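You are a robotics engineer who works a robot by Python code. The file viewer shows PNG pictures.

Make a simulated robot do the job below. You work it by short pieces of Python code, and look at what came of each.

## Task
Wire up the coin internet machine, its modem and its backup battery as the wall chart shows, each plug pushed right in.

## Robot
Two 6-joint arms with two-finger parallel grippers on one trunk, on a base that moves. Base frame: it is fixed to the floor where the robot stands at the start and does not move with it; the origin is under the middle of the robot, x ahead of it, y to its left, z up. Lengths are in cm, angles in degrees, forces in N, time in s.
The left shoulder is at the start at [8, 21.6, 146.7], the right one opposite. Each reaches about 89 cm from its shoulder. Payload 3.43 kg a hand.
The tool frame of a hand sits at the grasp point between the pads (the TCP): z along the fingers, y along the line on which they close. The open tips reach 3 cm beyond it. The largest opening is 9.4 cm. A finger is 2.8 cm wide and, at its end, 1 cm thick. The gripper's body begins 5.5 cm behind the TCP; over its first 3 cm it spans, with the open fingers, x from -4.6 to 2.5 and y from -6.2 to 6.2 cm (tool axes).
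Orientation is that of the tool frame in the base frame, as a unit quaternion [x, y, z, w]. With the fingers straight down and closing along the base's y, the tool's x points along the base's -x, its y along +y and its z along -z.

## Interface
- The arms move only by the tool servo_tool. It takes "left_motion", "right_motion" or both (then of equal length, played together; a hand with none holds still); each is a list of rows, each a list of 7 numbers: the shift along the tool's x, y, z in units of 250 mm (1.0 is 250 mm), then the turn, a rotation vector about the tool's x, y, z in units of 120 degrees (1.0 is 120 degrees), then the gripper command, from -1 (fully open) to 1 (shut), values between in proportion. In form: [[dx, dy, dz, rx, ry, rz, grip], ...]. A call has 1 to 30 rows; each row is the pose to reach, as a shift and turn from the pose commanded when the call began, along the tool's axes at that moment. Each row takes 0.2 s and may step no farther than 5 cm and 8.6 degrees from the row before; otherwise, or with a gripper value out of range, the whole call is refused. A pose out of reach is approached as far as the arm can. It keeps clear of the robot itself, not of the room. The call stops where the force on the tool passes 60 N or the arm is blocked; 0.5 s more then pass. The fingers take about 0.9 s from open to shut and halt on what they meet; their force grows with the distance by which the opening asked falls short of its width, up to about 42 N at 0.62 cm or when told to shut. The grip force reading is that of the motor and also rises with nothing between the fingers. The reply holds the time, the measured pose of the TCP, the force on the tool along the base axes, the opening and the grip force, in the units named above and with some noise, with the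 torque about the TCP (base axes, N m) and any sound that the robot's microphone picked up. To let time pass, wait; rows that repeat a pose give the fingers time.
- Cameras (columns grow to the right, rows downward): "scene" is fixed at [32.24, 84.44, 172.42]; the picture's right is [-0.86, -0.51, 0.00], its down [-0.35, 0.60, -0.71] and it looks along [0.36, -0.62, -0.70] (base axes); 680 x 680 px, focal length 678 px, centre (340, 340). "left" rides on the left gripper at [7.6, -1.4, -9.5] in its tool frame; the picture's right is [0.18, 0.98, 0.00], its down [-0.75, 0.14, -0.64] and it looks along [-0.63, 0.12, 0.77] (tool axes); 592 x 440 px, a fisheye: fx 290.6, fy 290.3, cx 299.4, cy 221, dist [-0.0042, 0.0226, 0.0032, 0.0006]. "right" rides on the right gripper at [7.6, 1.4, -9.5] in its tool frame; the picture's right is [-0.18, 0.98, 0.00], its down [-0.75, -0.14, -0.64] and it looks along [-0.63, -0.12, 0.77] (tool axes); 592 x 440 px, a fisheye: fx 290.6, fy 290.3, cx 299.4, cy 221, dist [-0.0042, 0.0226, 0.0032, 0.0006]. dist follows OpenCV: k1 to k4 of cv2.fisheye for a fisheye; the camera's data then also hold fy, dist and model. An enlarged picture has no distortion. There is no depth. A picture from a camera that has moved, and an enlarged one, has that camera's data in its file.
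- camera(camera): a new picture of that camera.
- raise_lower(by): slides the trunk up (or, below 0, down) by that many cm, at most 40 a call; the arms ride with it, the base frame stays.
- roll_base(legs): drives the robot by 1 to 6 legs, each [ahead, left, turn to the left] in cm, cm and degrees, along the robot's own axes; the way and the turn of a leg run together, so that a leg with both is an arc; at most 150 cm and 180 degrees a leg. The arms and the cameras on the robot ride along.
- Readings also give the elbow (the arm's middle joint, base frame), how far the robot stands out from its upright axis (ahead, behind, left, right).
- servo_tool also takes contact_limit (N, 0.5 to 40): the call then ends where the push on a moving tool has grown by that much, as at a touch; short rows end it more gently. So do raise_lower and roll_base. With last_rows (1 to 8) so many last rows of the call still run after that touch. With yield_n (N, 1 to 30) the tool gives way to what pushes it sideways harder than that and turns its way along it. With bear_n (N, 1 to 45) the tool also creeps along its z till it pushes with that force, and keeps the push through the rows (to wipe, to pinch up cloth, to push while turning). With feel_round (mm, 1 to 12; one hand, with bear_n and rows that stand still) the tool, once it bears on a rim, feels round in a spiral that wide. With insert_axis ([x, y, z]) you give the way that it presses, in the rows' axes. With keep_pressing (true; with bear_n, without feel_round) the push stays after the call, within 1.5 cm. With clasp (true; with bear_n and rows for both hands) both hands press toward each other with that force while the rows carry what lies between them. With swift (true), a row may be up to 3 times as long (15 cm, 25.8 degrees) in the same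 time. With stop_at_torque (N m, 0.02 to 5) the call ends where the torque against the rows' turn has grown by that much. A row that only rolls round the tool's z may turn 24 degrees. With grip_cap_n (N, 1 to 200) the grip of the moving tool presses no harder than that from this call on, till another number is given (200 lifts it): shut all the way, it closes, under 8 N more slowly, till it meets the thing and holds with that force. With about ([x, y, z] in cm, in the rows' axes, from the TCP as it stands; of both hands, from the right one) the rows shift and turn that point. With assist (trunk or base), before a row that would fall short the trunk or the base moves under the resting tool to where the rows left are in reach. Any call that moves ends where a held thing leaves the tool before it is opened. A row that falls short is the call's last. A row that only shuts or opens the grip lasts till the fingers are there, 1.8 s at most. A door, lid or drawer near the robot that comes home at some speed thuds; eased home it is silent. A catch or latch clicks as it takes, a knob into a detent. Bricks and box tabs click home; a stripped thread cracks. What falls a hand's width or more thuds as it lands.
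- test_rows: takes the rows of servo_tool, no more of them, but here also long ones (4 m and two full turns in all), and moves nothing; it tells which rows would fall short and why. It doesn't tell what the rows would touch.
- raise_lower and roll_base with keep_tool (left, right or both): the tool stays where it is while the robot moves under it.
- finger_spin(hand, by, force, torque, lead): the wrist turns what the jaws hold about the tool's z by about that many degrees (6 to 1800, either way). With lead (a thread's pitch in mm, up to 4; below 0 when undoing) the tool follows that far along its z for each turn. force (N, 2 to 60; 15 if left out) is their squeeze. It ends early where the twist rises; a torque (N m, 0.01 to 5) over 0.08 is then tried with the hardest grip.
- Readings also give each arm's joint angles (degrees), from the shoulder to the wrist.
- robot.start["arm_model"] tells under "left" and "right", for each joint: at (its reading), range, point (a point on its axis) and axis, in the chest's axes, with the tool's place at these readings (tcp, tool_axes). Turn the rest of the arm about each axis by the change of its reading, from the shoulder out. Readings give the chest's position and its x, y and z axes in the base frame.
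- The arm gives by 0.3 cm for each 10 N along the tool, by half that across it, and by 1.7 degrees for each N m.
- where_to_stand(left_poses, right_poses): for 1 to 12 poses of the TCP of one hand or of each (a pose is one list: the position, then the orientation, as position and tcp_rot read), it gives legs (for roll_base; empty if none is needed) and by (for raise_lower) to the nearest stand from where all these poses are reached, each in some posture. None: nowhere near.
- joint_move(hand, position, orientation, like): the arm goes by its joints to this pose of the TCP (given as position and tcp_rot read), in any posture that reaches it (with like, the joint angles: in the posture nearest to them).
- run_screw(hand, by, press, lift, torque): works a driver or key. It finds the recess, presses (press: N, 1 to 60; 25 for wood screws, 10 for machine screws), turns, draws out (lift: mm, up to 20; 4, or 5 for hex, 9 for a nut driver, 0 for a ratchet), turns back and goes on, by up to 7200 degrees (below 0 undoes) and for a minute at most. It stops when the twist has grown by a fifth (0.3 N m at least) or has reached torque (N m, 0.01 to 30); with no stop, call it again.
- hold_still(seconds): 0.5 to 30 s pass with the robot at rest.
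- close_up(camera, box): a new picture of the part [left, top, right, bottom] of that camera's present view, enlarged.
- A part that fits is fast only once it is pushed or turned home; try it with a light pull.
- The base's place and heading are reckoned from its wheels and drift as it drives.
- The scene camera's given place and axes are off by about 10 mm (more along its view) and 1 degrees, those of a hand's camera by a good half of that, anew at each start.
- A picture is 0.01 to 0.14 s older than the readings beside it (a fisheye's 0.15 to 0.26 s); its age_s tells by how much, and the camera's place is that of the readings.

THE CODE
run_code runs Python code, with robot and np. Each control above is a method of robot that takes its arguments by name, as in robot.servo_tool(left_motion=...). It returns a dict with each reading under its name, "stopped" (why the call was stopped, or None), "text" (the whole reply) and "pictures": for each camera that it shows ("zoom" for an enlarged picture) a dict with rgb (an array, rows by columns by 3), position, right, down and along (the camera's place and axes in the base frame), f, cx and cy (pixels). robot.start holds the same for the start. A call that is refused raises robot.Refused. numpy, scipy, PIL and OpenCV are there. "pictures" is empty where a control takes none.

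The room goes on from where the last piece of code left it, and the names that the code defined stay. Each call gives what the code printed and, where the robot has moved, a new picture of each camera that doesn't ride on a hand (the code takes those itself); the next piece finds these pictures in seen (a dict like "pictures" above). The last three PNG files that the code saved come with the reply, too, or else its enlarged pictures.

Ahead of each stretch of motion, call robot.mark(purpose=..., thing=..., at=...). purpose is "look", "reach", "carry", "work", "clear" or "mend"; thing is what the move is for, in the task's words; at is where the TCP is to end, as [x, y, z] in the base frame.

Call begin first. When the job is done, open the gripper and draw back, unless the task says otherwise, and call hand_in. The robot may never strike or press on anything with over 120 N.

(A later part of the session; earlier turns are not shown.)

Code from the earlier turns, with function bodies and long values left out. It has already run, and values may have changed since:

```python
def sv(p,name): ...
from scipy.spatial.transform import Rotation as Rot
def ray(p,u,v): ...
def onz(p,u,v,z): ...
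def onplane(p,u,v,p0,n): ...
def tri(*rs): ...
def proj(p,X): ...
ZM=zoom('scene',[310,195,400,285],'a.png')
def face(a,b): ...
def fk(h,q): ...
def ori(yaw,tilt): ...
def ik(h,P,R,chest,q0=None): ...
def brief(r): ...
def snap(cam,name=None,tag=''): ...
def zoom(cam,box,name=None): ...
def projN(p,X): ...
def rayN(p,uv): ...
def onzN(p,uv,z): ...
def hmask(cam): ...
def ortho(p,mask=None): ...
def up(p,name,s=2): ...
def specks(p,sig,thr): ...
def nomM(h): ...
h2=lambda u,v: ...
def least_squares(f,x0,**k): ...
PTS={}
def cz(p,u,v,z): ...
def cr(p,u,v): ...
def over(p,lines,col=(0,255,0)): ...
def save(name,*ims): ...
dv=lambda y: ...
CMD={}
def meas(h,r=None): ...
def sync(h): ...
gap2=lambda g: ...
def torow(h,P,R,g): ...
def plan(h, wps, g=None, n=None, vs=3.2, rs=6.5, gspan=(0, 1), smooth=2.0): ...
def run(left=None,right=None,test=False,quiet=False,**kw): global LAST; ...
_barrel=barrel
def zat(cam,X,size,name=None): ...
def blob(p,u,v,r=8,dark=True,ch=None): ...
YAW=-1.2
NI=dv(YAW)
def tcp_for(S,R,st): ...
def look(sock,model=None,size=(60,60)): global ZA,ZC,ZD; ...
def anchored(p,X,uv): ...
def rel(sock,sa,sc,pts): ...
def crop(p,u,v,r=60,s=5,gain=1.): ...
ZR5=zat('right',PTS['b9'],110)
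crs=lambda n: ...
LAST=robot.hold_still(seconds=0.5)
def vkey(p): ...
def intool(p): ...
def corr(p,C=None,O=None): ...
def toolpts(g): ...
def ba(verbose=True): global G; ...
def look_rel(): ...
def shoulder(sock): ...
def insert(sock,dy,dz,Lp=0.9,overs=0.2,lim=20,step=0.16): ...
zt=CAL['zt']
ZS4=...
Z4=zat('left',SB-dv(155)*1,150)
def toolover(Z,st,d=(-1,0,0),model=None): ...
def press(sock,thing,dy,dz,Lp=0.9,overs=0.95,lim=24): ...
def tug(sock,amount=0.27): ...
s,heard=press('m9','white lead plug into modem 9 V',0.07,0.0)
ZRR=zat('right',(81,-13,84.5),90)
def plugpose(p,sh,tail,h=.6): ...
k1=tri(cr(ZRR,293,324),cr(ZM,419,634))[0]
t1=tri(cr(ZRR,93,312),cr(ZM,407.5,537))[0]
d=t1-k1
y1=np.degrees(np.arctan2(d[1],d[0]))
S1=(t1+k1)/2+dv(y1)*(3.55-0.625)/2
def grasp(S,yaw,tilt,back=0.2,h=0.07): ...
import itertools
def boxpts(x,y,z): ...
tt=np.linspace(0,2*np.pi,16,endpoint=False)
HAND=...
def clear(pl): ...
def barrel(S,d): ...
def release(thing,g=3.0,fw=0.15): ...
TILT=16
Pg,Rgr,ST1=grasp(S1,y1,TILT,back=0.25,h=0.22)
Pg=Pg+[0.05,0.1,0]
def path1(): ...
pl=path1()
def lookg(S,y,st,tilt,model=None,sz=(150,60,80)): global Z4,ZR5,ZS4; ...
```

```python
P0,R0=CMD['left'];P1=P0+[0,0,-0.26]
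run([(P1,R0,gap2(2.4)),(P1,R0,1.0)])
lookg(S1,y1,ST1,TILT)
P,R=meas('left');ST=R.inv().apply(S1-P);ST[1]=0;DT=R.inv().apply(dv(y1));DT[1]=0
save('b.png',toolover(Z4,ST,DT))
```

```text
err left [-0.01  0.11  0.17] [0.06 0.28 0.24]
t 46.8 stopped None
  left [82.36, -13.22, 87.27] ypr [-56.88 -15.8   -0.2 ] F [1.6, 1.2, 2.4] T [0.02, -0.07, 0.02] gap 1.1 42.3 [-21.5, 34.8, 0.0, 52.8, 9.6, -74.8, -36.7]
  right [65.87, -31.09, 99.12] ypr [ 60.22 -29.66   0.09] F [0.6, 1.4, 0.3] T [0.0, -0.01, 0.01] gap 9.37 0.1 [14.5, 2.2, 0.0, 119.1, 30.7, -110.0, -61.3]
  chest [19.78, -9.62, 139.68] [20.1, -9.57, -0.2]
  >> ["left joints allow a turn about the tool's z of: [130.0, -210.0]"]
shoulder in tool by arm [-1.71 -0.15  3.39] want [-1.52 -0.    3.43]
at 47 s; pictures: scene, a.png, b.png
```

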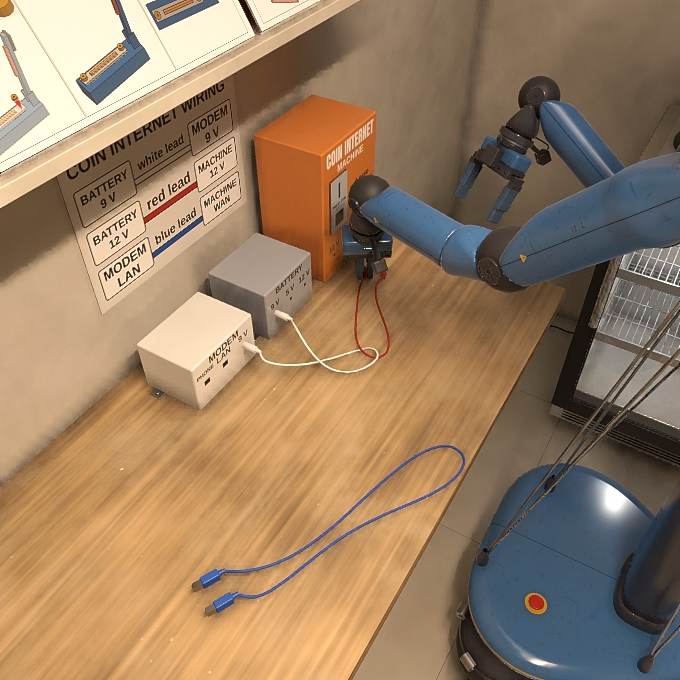

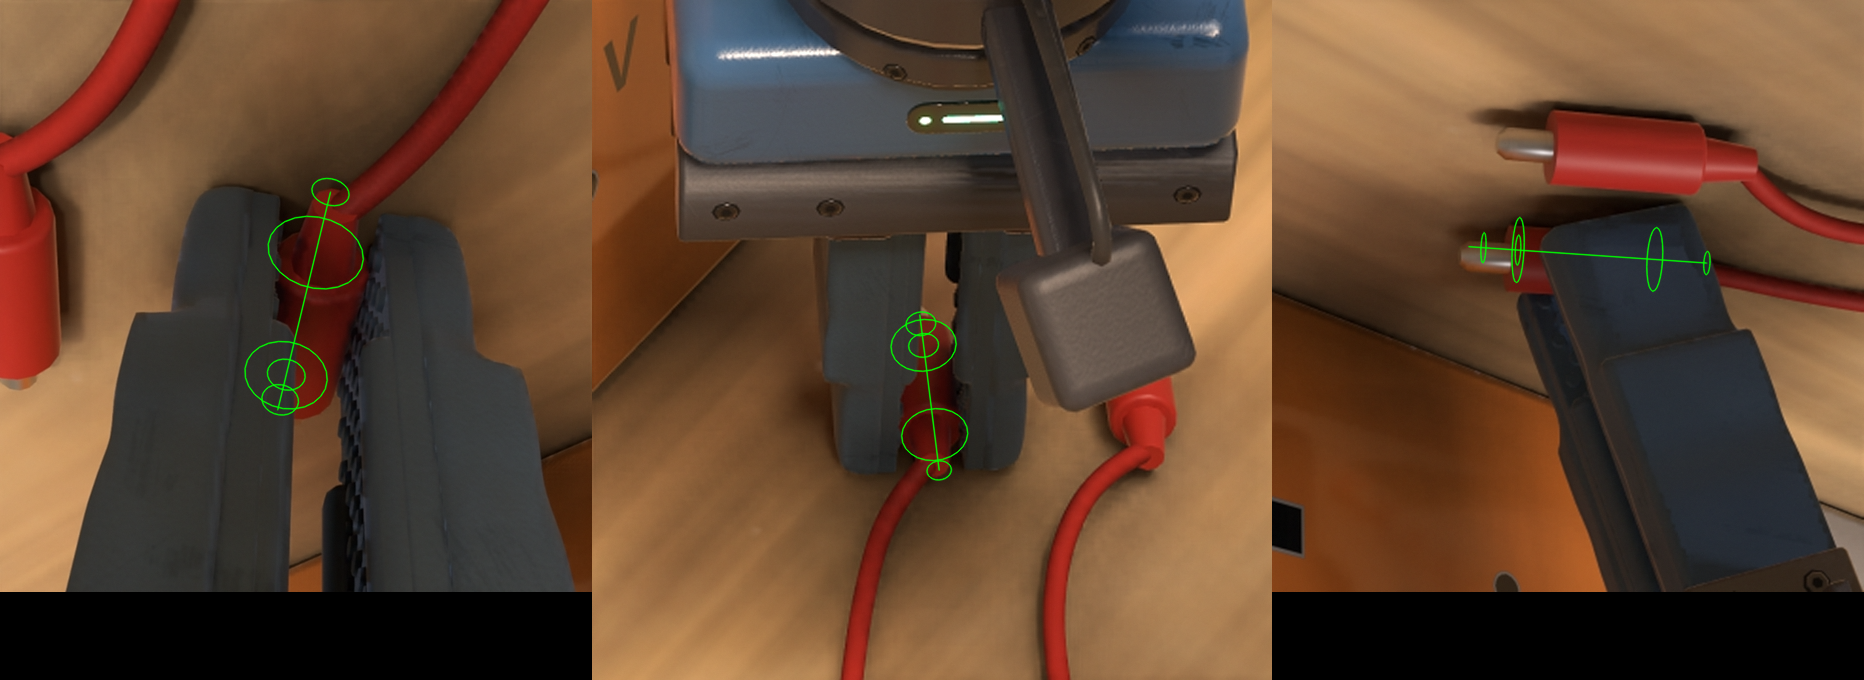

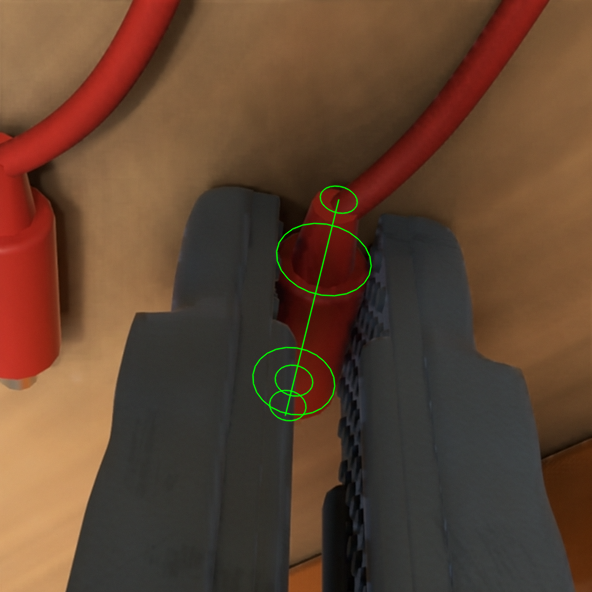

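```python
ST=ST+DT*0.08
Ri=ori(YAW,TILT);Ppre=tcp_for(PTS['b12']-NI*1.7,Ri,ST)+[0.1,0.08,0];P0,R0=CMD['left']
pl=plan('left',[(P0+[-0.5,0.8,3.5],ori(y1+4,TILT)),((81.5,-5,91.8),ori(-20,TILT)),(Ppre-NI*1.8,ori(-3,TILT)),(Ppre,Ri)],vs=2.8)
print(len(pl),clear(pl))
robot.mark(purpose='carry',thing='red lead plug to battery 12 V',at=Ppre.tolist())
run(pl+[pl[-1]])
look('b12')
```

```text
12 {('bar', 'machine'): 1.44, ('bar', 'plate'): 0.94, ('box', 'machine'): 2.76, ('box', 'plate'): 2.26}
  err left [ 0.05 -0.04  0.04] [-0.18  0.02  0.02]
t 49.6 stopped None
  left [84.36, -0.25, 91.72] ypr [ -1.13 -15.99  -0.19] F [0.7, 0.5, 0.8] T [-0.03, 0.01, -0.01] gap 1.1 42.3 [-13.2, 27.9, 0.0, 72.5, -3.3, -84.8, 12.2]
  right [65.88, -31.13, 99.11] ypr [ 60.22 -29.66   0.09] F [-0.6, -0.7, 0.3] T [-0.01, 0.01, 0.02] gap 9.37 0.0 [14.5, 2.2, 0.0, 119.2, 30.7, -110.0, -61.3]
  chest [19.8, -9.66, 139.68] [20.1, -9.58, -0.2]
  >> ["left joints allow a turn about the tool's z of: [180.0, -160.0]"]
shoulder by arm [87.01 -0.31 88.94] rel [-1.55  0.07  0.04]
at 50 s; pictures: scene, a.png, b.png
```

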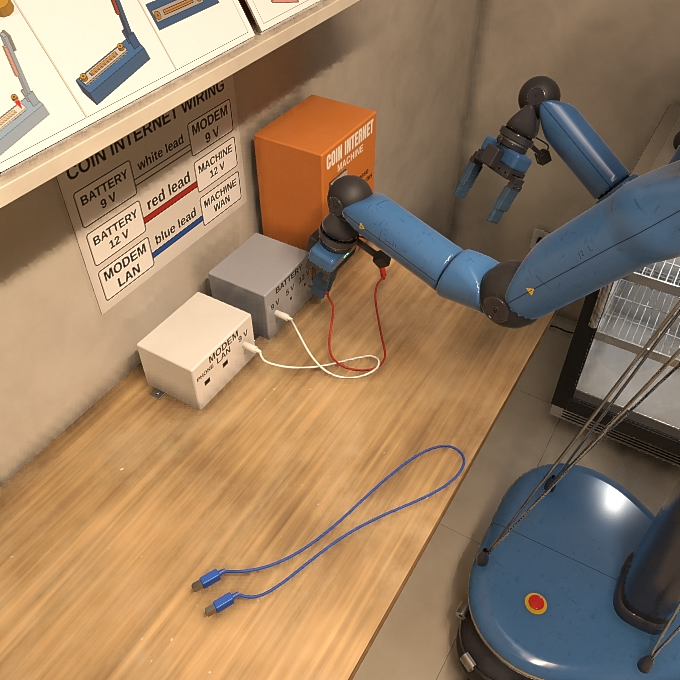

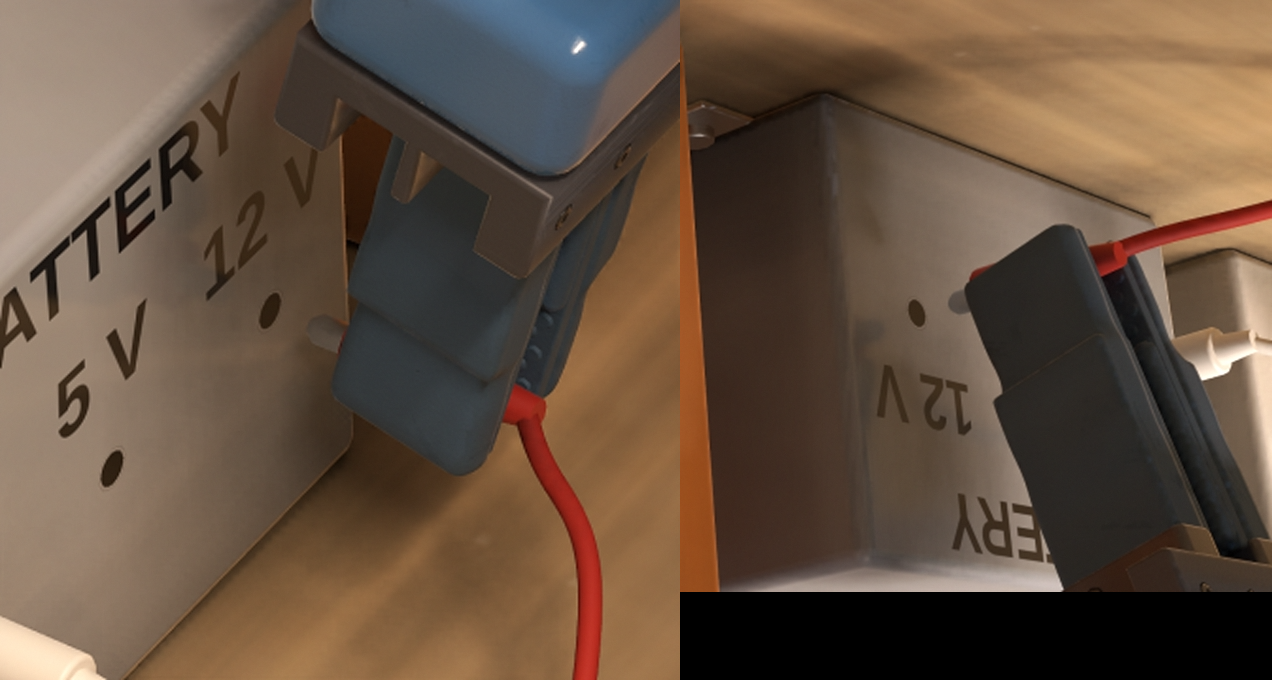

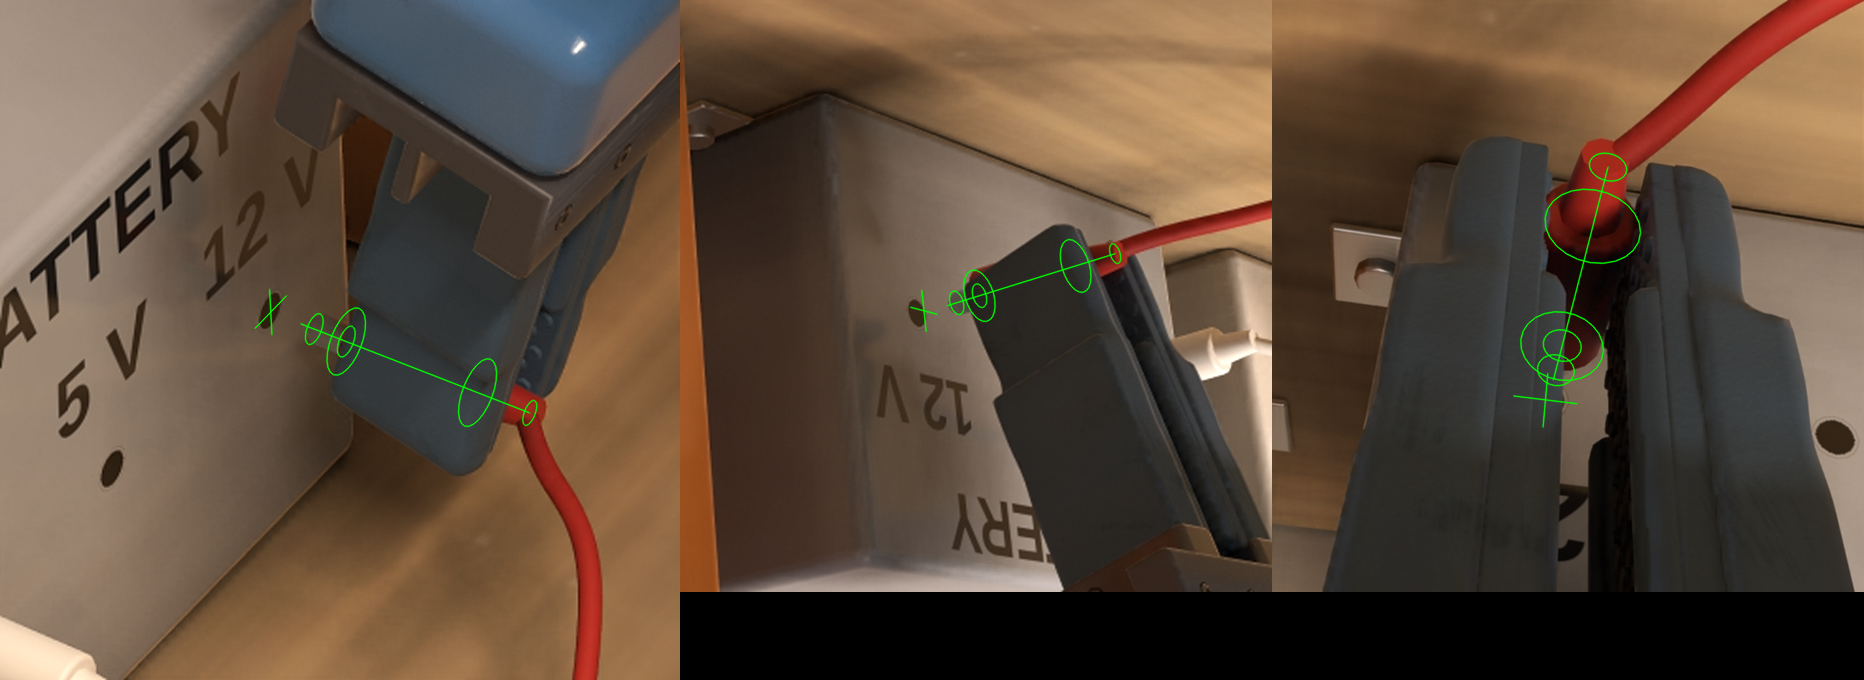

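```python
def rel(sock,sa,sc,pts):
    qa=anchored(ZA,PTS[sock],sa) if sa else corr(ZA);qc=anchored(ZC,PTS[sock],sc)
    Z=Rot.from_euler('z',-YAW,degrees=True);out={}
    for n,(a,c) in pts.items():
        X,e=tri(ray(qa,*a),ray(qc,*c));out[n]=Z.apply(X-PTS[sock]);print(n,out[n],e)
    return out
o=rel('b12',blob(ZA,270,311,26),blob(ZC,237,313,18),{'tail':((536,411),(438,255)),'tipc':((321,330),(281,301))})
t=o['tipc']
if max(abs(t[1]),abs(t[2]))<0.2:
    ST=ST+DT*((t[0]-0.645)-shoulder('b12')[0])
    s,heard=press('b12','red lead plug into battery 12 V',-t[1],-t[2],overs=0.95)
    if heard and s[0]>-0.15 and LAST['stopped'] is None: tug('b12')
    look('b12')
    ZRR=zat('right',(80,-16,84.5),90);ZSR=zat('scene',(80,-16,84.5),70);save('c.png',ZRR['rgb'],ZSR['rgb'])
```

```text
tail [-5.4   0.08  0.1 ] [0.05, 0.05]
tipc [-1.15  0.11  0.05] [0.07, 0.07]
  err left [-1.    0.1   0.08] [-0.07  0.94  0.15]
t 52.5 stopped None
  left [86.05, -0.28, 91.71] ypr [ -1.03 -15.06  -0.1 ] F [-19.0, 1.8, 2.8] T [0.08, 0.33, 0.04] gap 1.1 42.1 [-12.7, 32.5, 0.0, 64.6, -3.1, -82.6, 11.9]
  right [65.56, -30.88, 99.23] ypr [ 60.23 -29.75   0.02] F [0.4, -0.1, -0.2] T [0.0, -0.01, -0.02] gap 9.37 0.0 [14.5, 2.2, 0.0, 119.2, 30.7, -110.0, -61.3]
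  chest [19.45, -9.62, 139.69] [20.08, -9.57, -0.2]
  >> ["left joints allow a turn about the tool's z of: [180.0, -160.0]", 'heard: snap']
shoulder [-0.15  0.05 -0.01]
  err left [0.21 0.   0.07] [-0.09 -0.21  0.15]
t 53.6 stopped None
  left [85.99, -0.35, 91.7] ypr [ -1.03 -16.21  -0.08] F [6.0, 0.7, -2.6] T [0.06, -0.09, 0.06] gap 1.1 41.7 [-12.9, 30.7, 0.0, 67.8, -3.4, -82.6, 12.1]
  right [66.05, -31.08, 99.01] ypr [ 60.04 -29.65   0.13] F [0.5, 0.9, 0.1] T [-0.03, 0.03, 0.0] gap 9.37 0.0 [14.5, 2.2, 0.0, 119.2, 30.7, -110.0, -61.3]
  chest [20.05, -9.52, 139.7] [20.13, -9.57, -0.2]
  >> ["left joints allow a turn about the tool's z of: [180.0, -160.0]"]
after pull [-0.15 -0.02  0.02]
shoulder by arm [88.41 -0.4  88.92] rel [-0.15 -0.01  0.02]
at 54 s; pictures: scene, a.png, b.png, c.png
```

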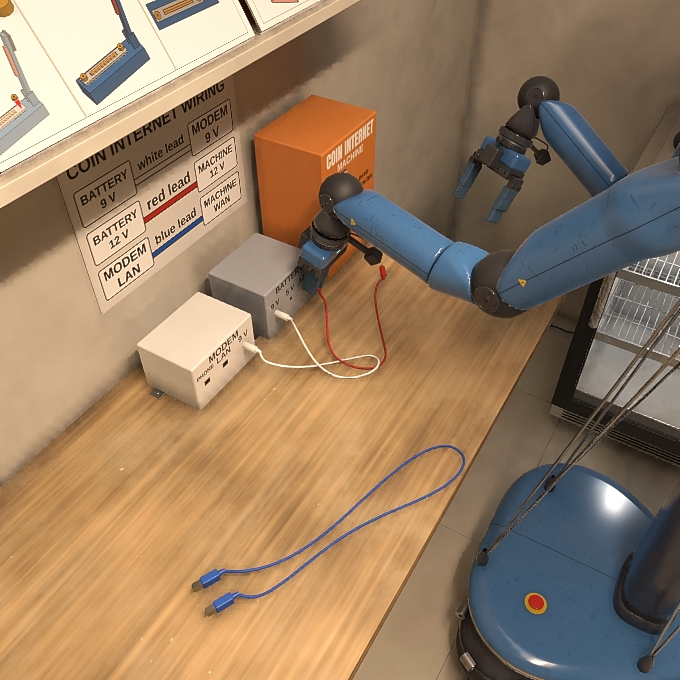

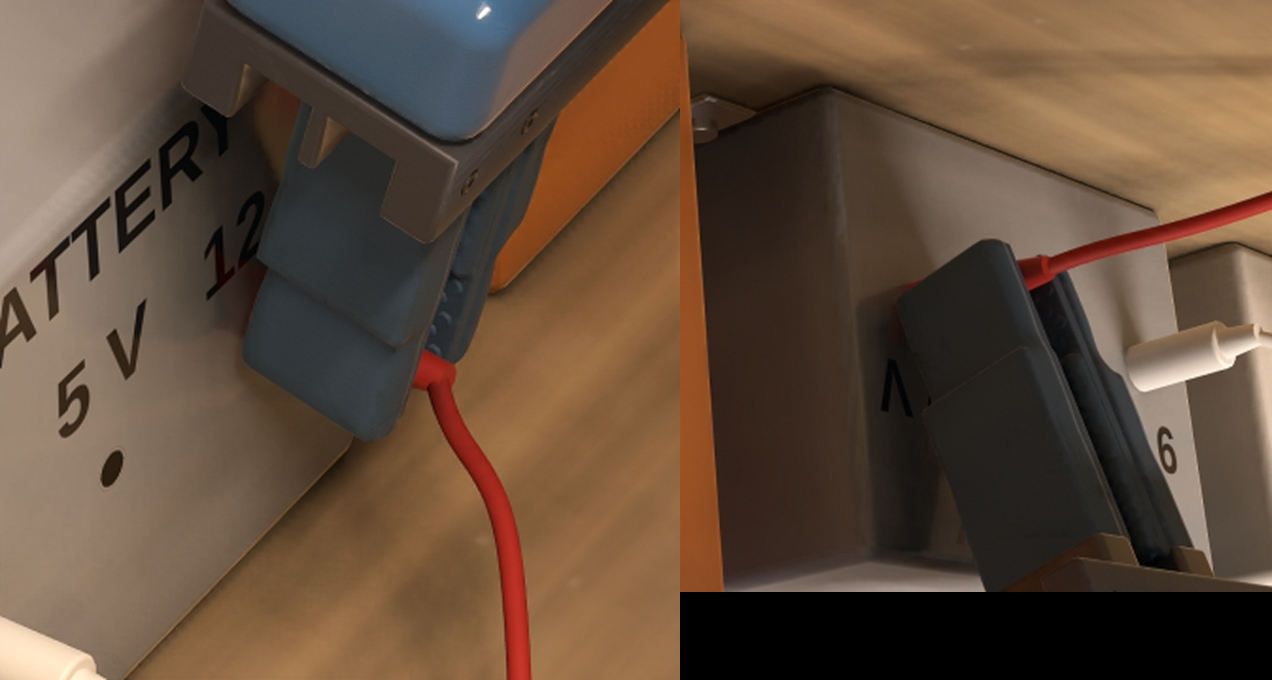

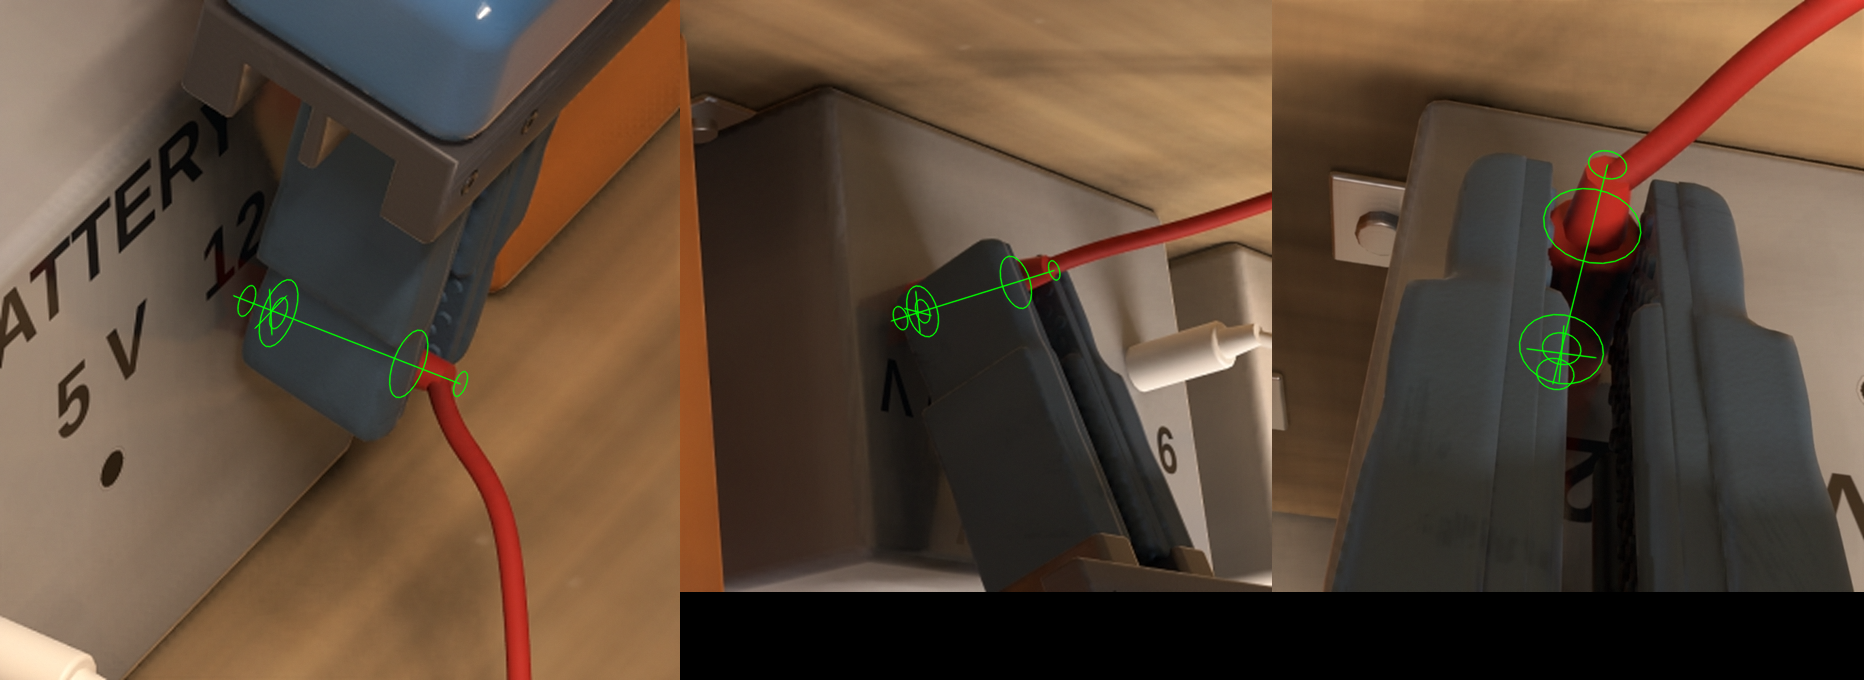

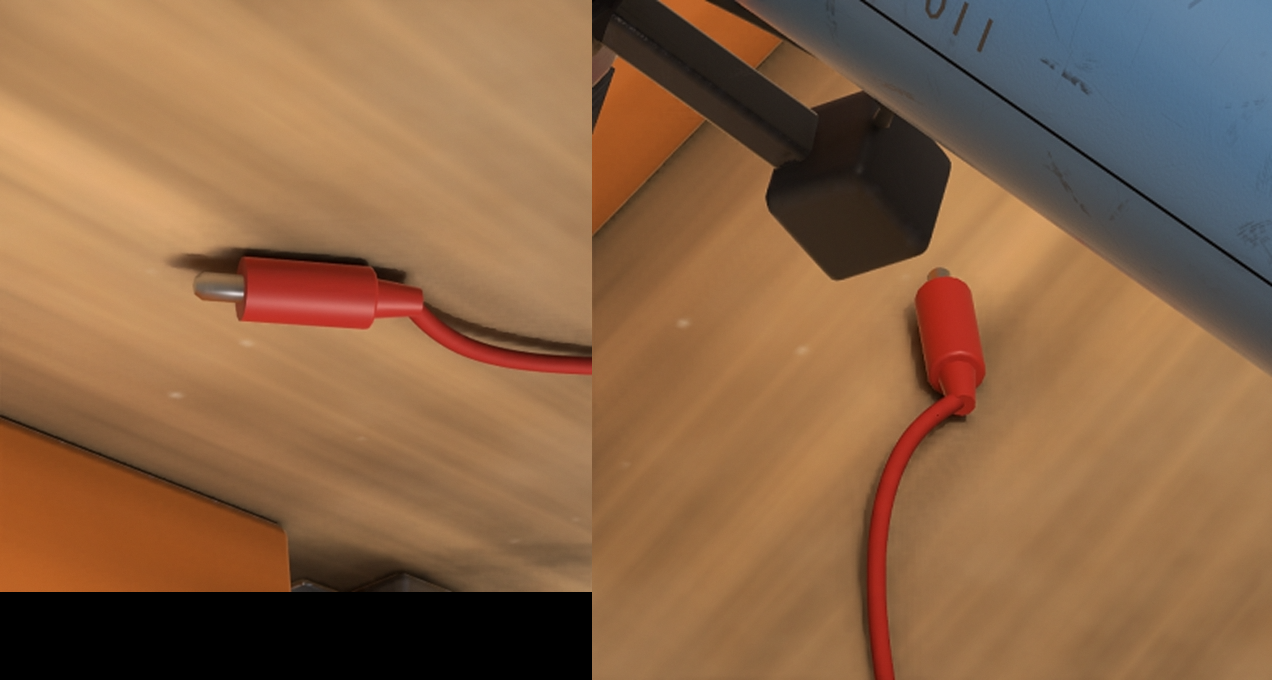

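```python
k2,e1=tri(cr(ZRR,422,302),cr(ZSR,372,404));t2,e2=tri(cr(ZRR,207,286),cr(ZSR,346,278));d=t2-k2;y2=np.degrees(np.arctan2(d[1],d[0]));S2=(t2+k2)/2+dv(y2)*(3.65-0.645)/2;print(S2,y2,np.linalg.norm(d),e1,e2);S2[2]=zt+.6
TILT=28
Pg,Rgr,ST2=grasp(S2,y2,TILT,back=0.05,h=0.25)
def path2():
    P0,R0=CMD['left']
    return plan('left',[(P0+[-1.3,0,3.8],R0),((81,-6,94.8),ori(-24,21)),(Pg+[-0.3,1,4],ori(y2+3,TILT)),(Pg,Rgr)],vs=2.8)
pl=path2();print(len(pl),clear(pl));run(pl,test=True)
release('red lead plug in battery 12 V',fw=0.22)
robot.mark(purpose='reach',thing='red lead, second plug',at=Pg.tolist())
pl=path2();run(pl+[pl[-1]]*2)
lookg(S2,y2,ST2,TILT)
save('b.png',zat('scene',PTS['b12']-NI*1.5,50)['rgb'],ZR5['rgb'])
```

```text
[ 80.41 -17.42  84.52] -55.44640869600135 4.327747351715994 [0.09, 0.09] [0.1, 0.1]
14 {('bar', 'machine'): 2.98}
every row is in reach
  >> ["left joints allow a turn about the tool's z of: [180.0, -160.0]"]
gap 3.01 [-0.6, 0.4, -0.1]
  err left [ 0.08 -0.09 -0.01] [0.09 0.13 0.19]
t 57.9 stopped None
  left [78.97, -15.3, 87.41] ypr [-55.23 -27.85  -0.06] F [-0.7, 0.5, -0.4] T [0.0, -0.01, 0.01] gap 3.01 0.0 [-22.8, 23.0, 0.0, 69.8, 15.5, -69.4, -34.8]
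  right [65.75, -30.99, 99.19] ypr [ 60.22 -29.66   0.09] F [0.0, 0.2, -0.6] T [0.02, 0.0, 0.0] gap 9.37 0.0 [14.5, 2.2, 0.0, 119.2, 30.7, -110.0, -61.3]
  chest [19.91, -9.65, 139.67] [20.1, -9.58, -0.2]
  >> ["left joints allow a turn about the tool's z of: [130.0, -200.0]"]
shoulder in tool by arm [-0.9  -0.02  3.79] want [-0.99  0.    3.86]
at 58 s; pictures: scene, a.png, b.png
```

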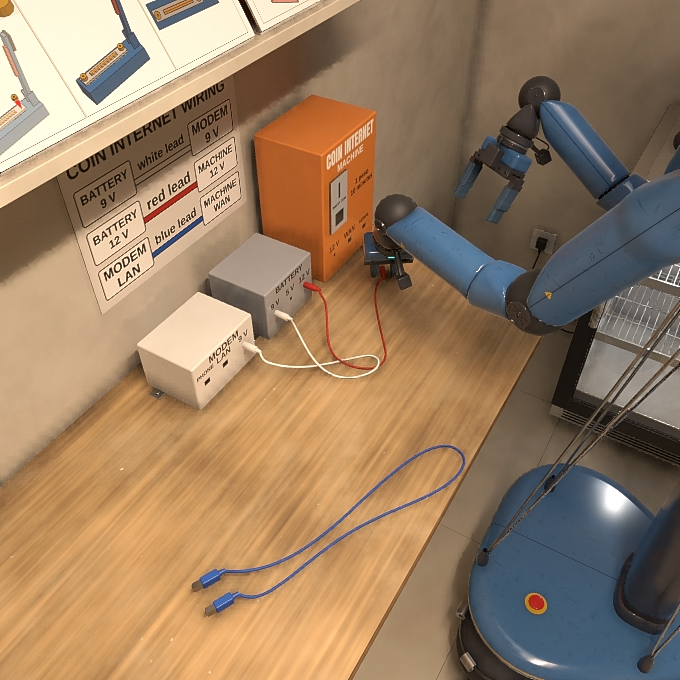

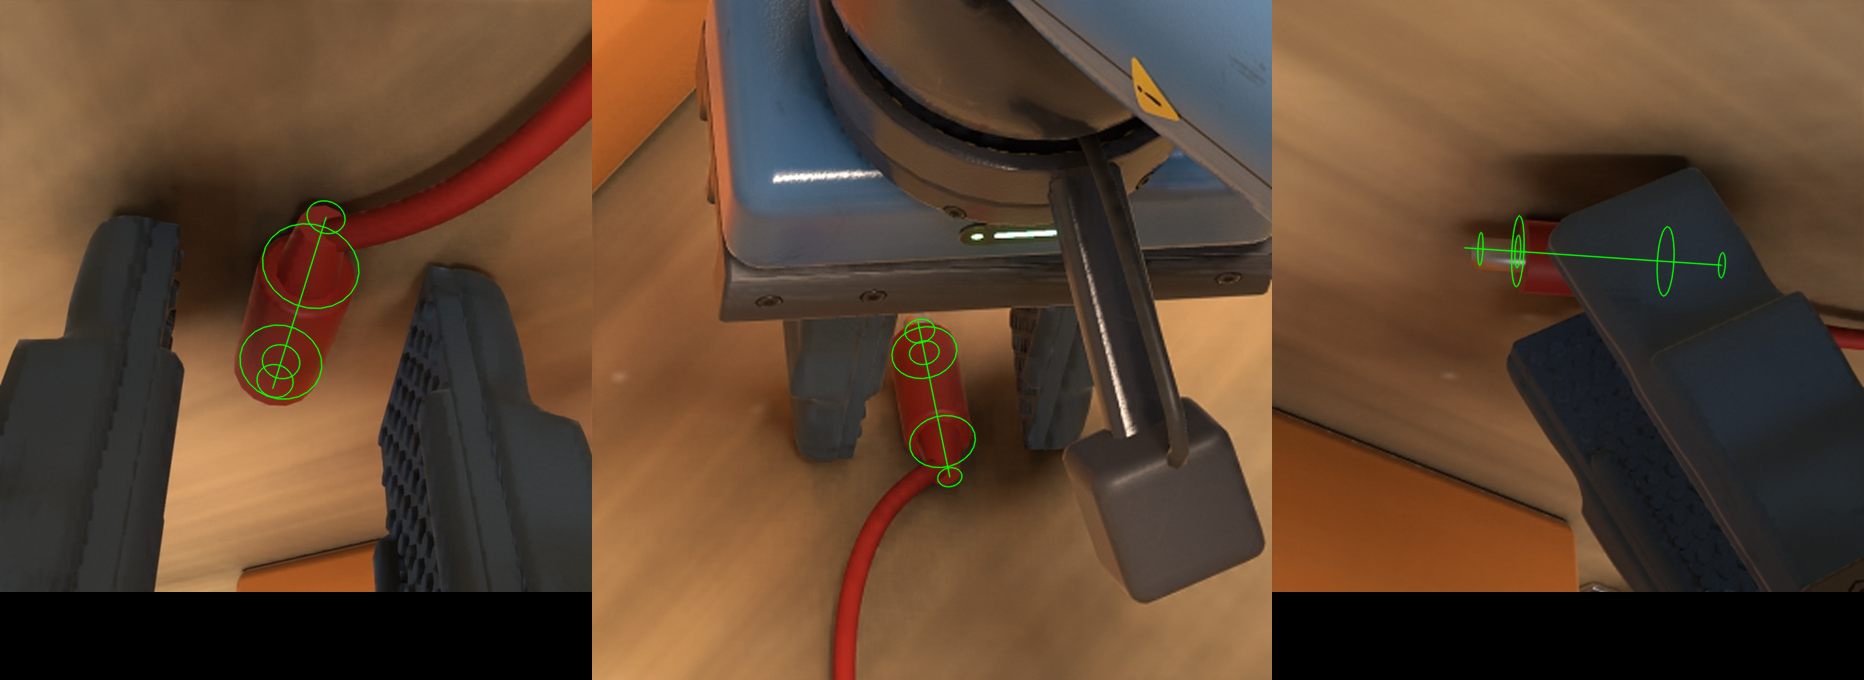

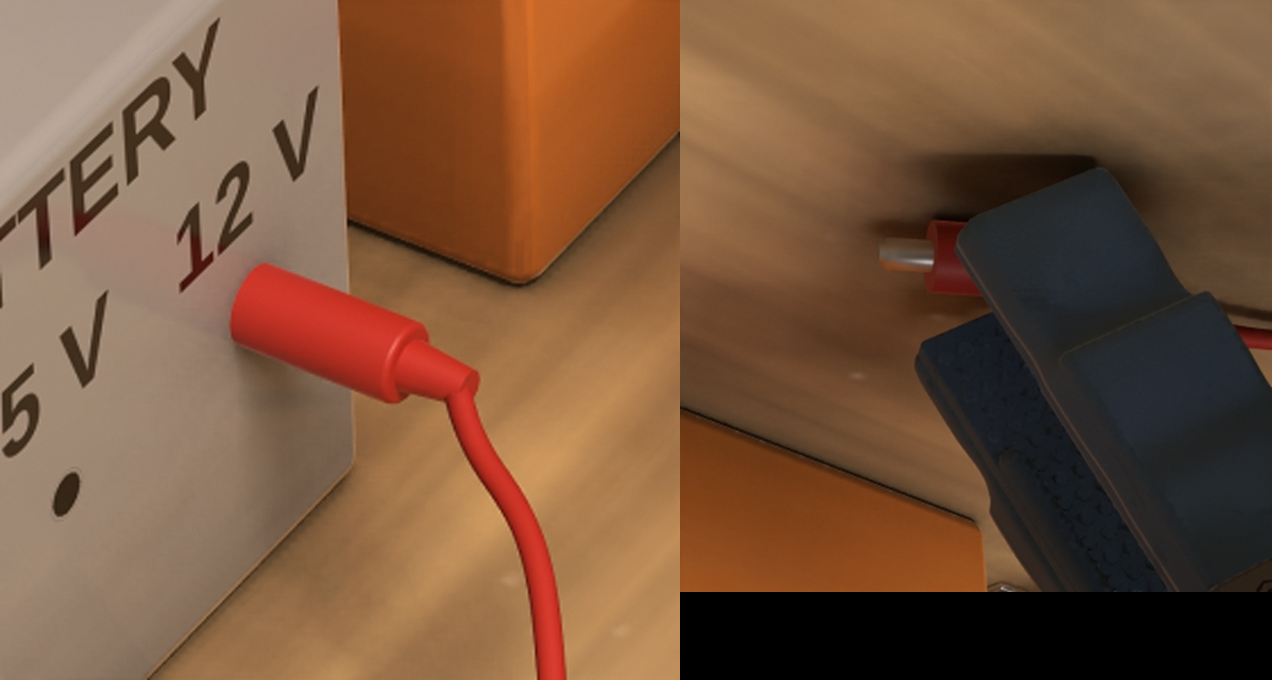

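```python
P0,R0=CMD['left'];P1=P0+[0,0,-0.18]-dv(y2)*0.06
run([(P1,R0,gap2(2.4)),(P1,R0,1.0)])
lookg(S2,y2,ST2,TILT)
P,R=meas('left');ST=R.inv().apply(S2-P);ST[1]=0;DT=R.inv().apply(dv(y2));DT[1]=0
save('b.png',toolover(Z4,ST,DT),ZR5['rgb'])
```

```text
err left [-0.02 -0.16  0.09] [0.09 0.13 0.19]
t 58.7 stopped None
  left [78.83, -15.32, 87.33] ypr [-55.23 -27.85  -0.06] F [-0.7, 0.2, 0.0] T [0.0, -0.02, 0.01] gap 1.05 42.2 [-22.8, 22.7, 0.0, 70.0, 15.5, -69.3, -34.8]
  right [65.75, -30.99, 99.19] ypr [ 60.22 -29.66   0.09] F [0.0, 0.3, -0.4] T [-0.01, -0.01, 0.01] gap 9.37 0.0 [14.5, 2.2, 0.0, 119.2, 30.7, -110.0, -61.3]
  chest [19.9, -9.65, 139.67] [20.1, -9.58, -0.2]
  >> ["left joints allow a turn about the tool's z of: [130.0, -200.0]"]
shoulder in tool by arm [-0.99  0.1   3.75] want [-0.99  0.    3.86]
at 59 s; pictures: scene, a.png, b.png
```

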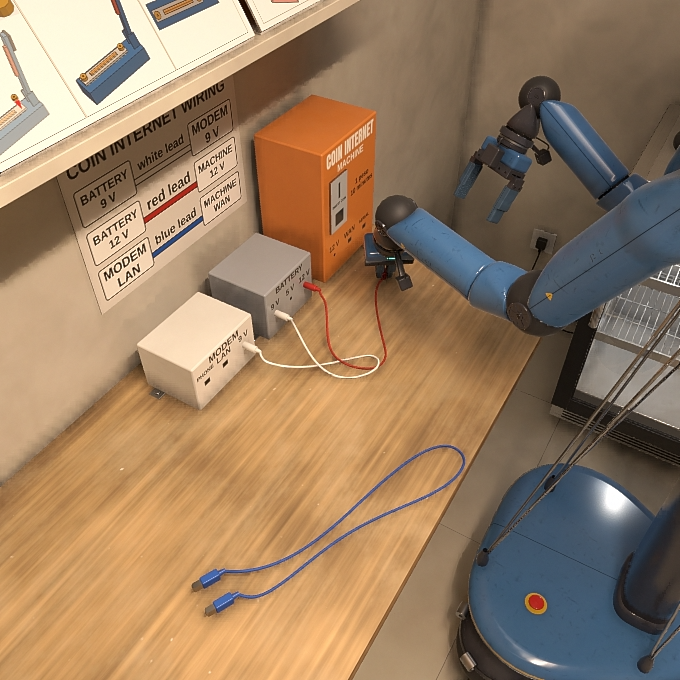

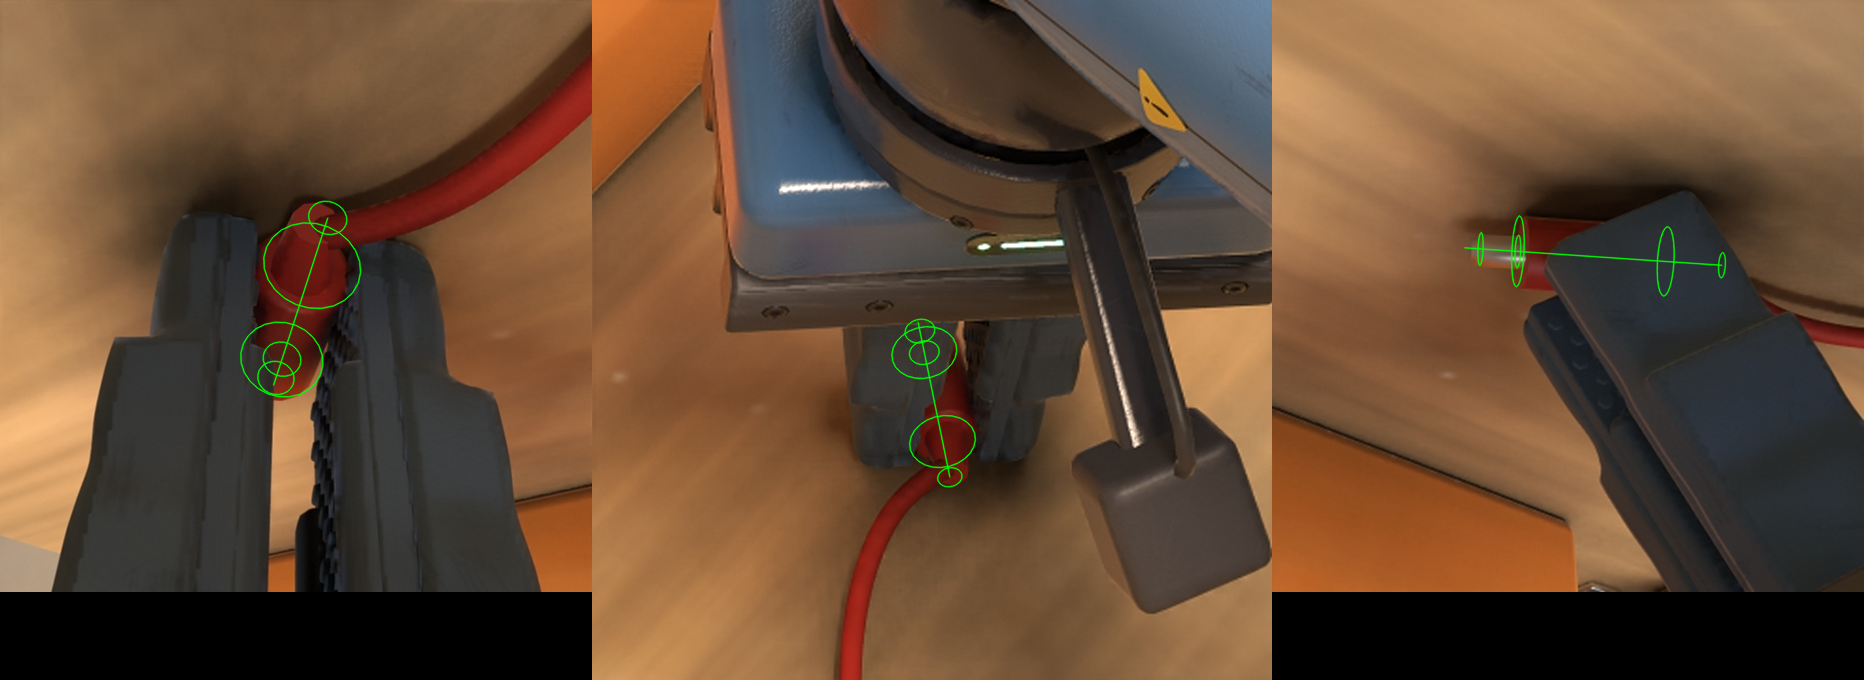

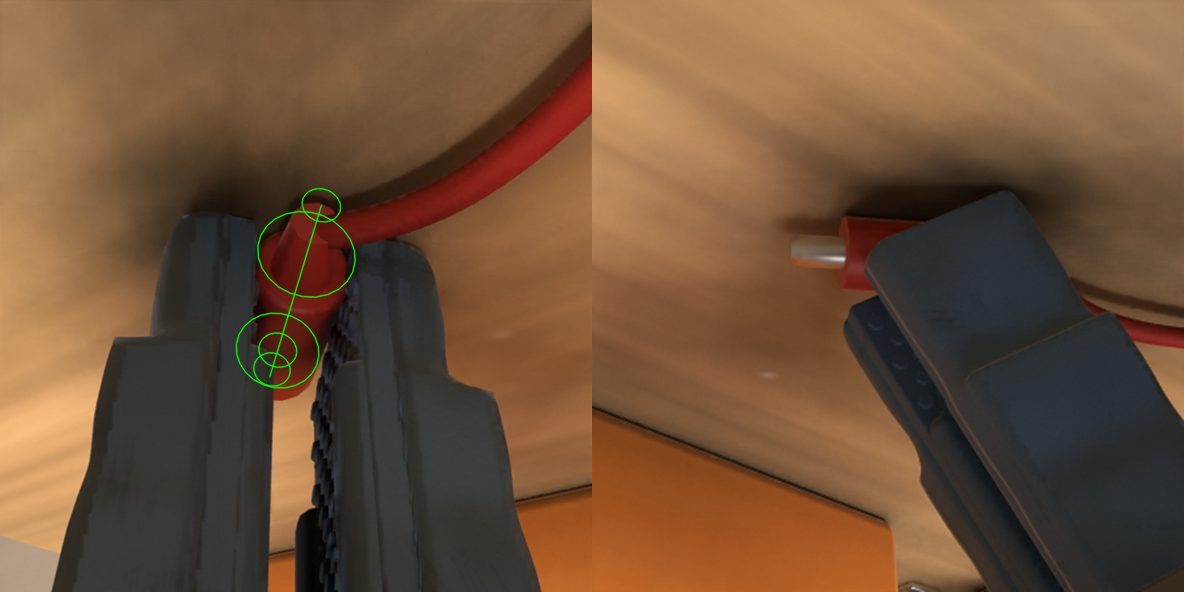

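```python
ST=ST+[-0.12,0,0]
Ri=ori(YAW,TILT);Ppre=tcp_for(PTS['c12']-NI*1.7,Ri,ST)+[0.1,0.03,0];P0,R0=CMD['left']
pl=plan('left',[(P0+[0.2,0.6,3.0],ori(y2+6,TILT)),(Ppre-NI*1.6,ori(-5,TILT)),(Ppre,Ri)],vs=2.8)
print(len(pl),clear(pl))
robot.mark(purpose='carry',thing='red lead plug to machine 12 V',at=Ppre.tolist())
run(pl+[pl[-1]])
look('c12')
save('c.png',zat('right',PTS['c12']+[-3,0,6],170)['rgb'],zat('scene',PTS['c12']+[-3,0,7],110)['rgb'])
```

```text
11 {('box', 'plate'): 2.51}
  err left [-0.17  0.07 -0.05] [-0.06 -0.02  0.  ]
t 61.3 stopped None
  left [83.82, -11.17, 91.65] ypr [ -1.17 -28.02  -0.06] F [-0.2, 0.0, 0.3] T [-0.02, 0.01, 0.0] gap 1.05 41.7 [-26.1, 27.0, 0.0, 71.0, -11.9, -72.7, 26.0]
  right [65.78, -31.0, 99.17] ypr [ 60.22 -29.66   0.09] F [-0.8, -0.2, 0.5] T [0.01, -0.03, 0.02] gap 9.37 0.0 [14.5, 2.2, 0.0, 119.2, 30.7, -110.0, -61.3]
  chest [19.96, -9.62, 139.63] [20.1, -9.58, -0.2]
  >> ["left joints allow a turn about the tool's z of: [190.0, -140.0]"]
shoulder by arm [ 86.56 -11.23  88.86] rel [-1.76  0.13 -0.05]
at 61 s; pictures: scene, a.png, b.png, c.png
```

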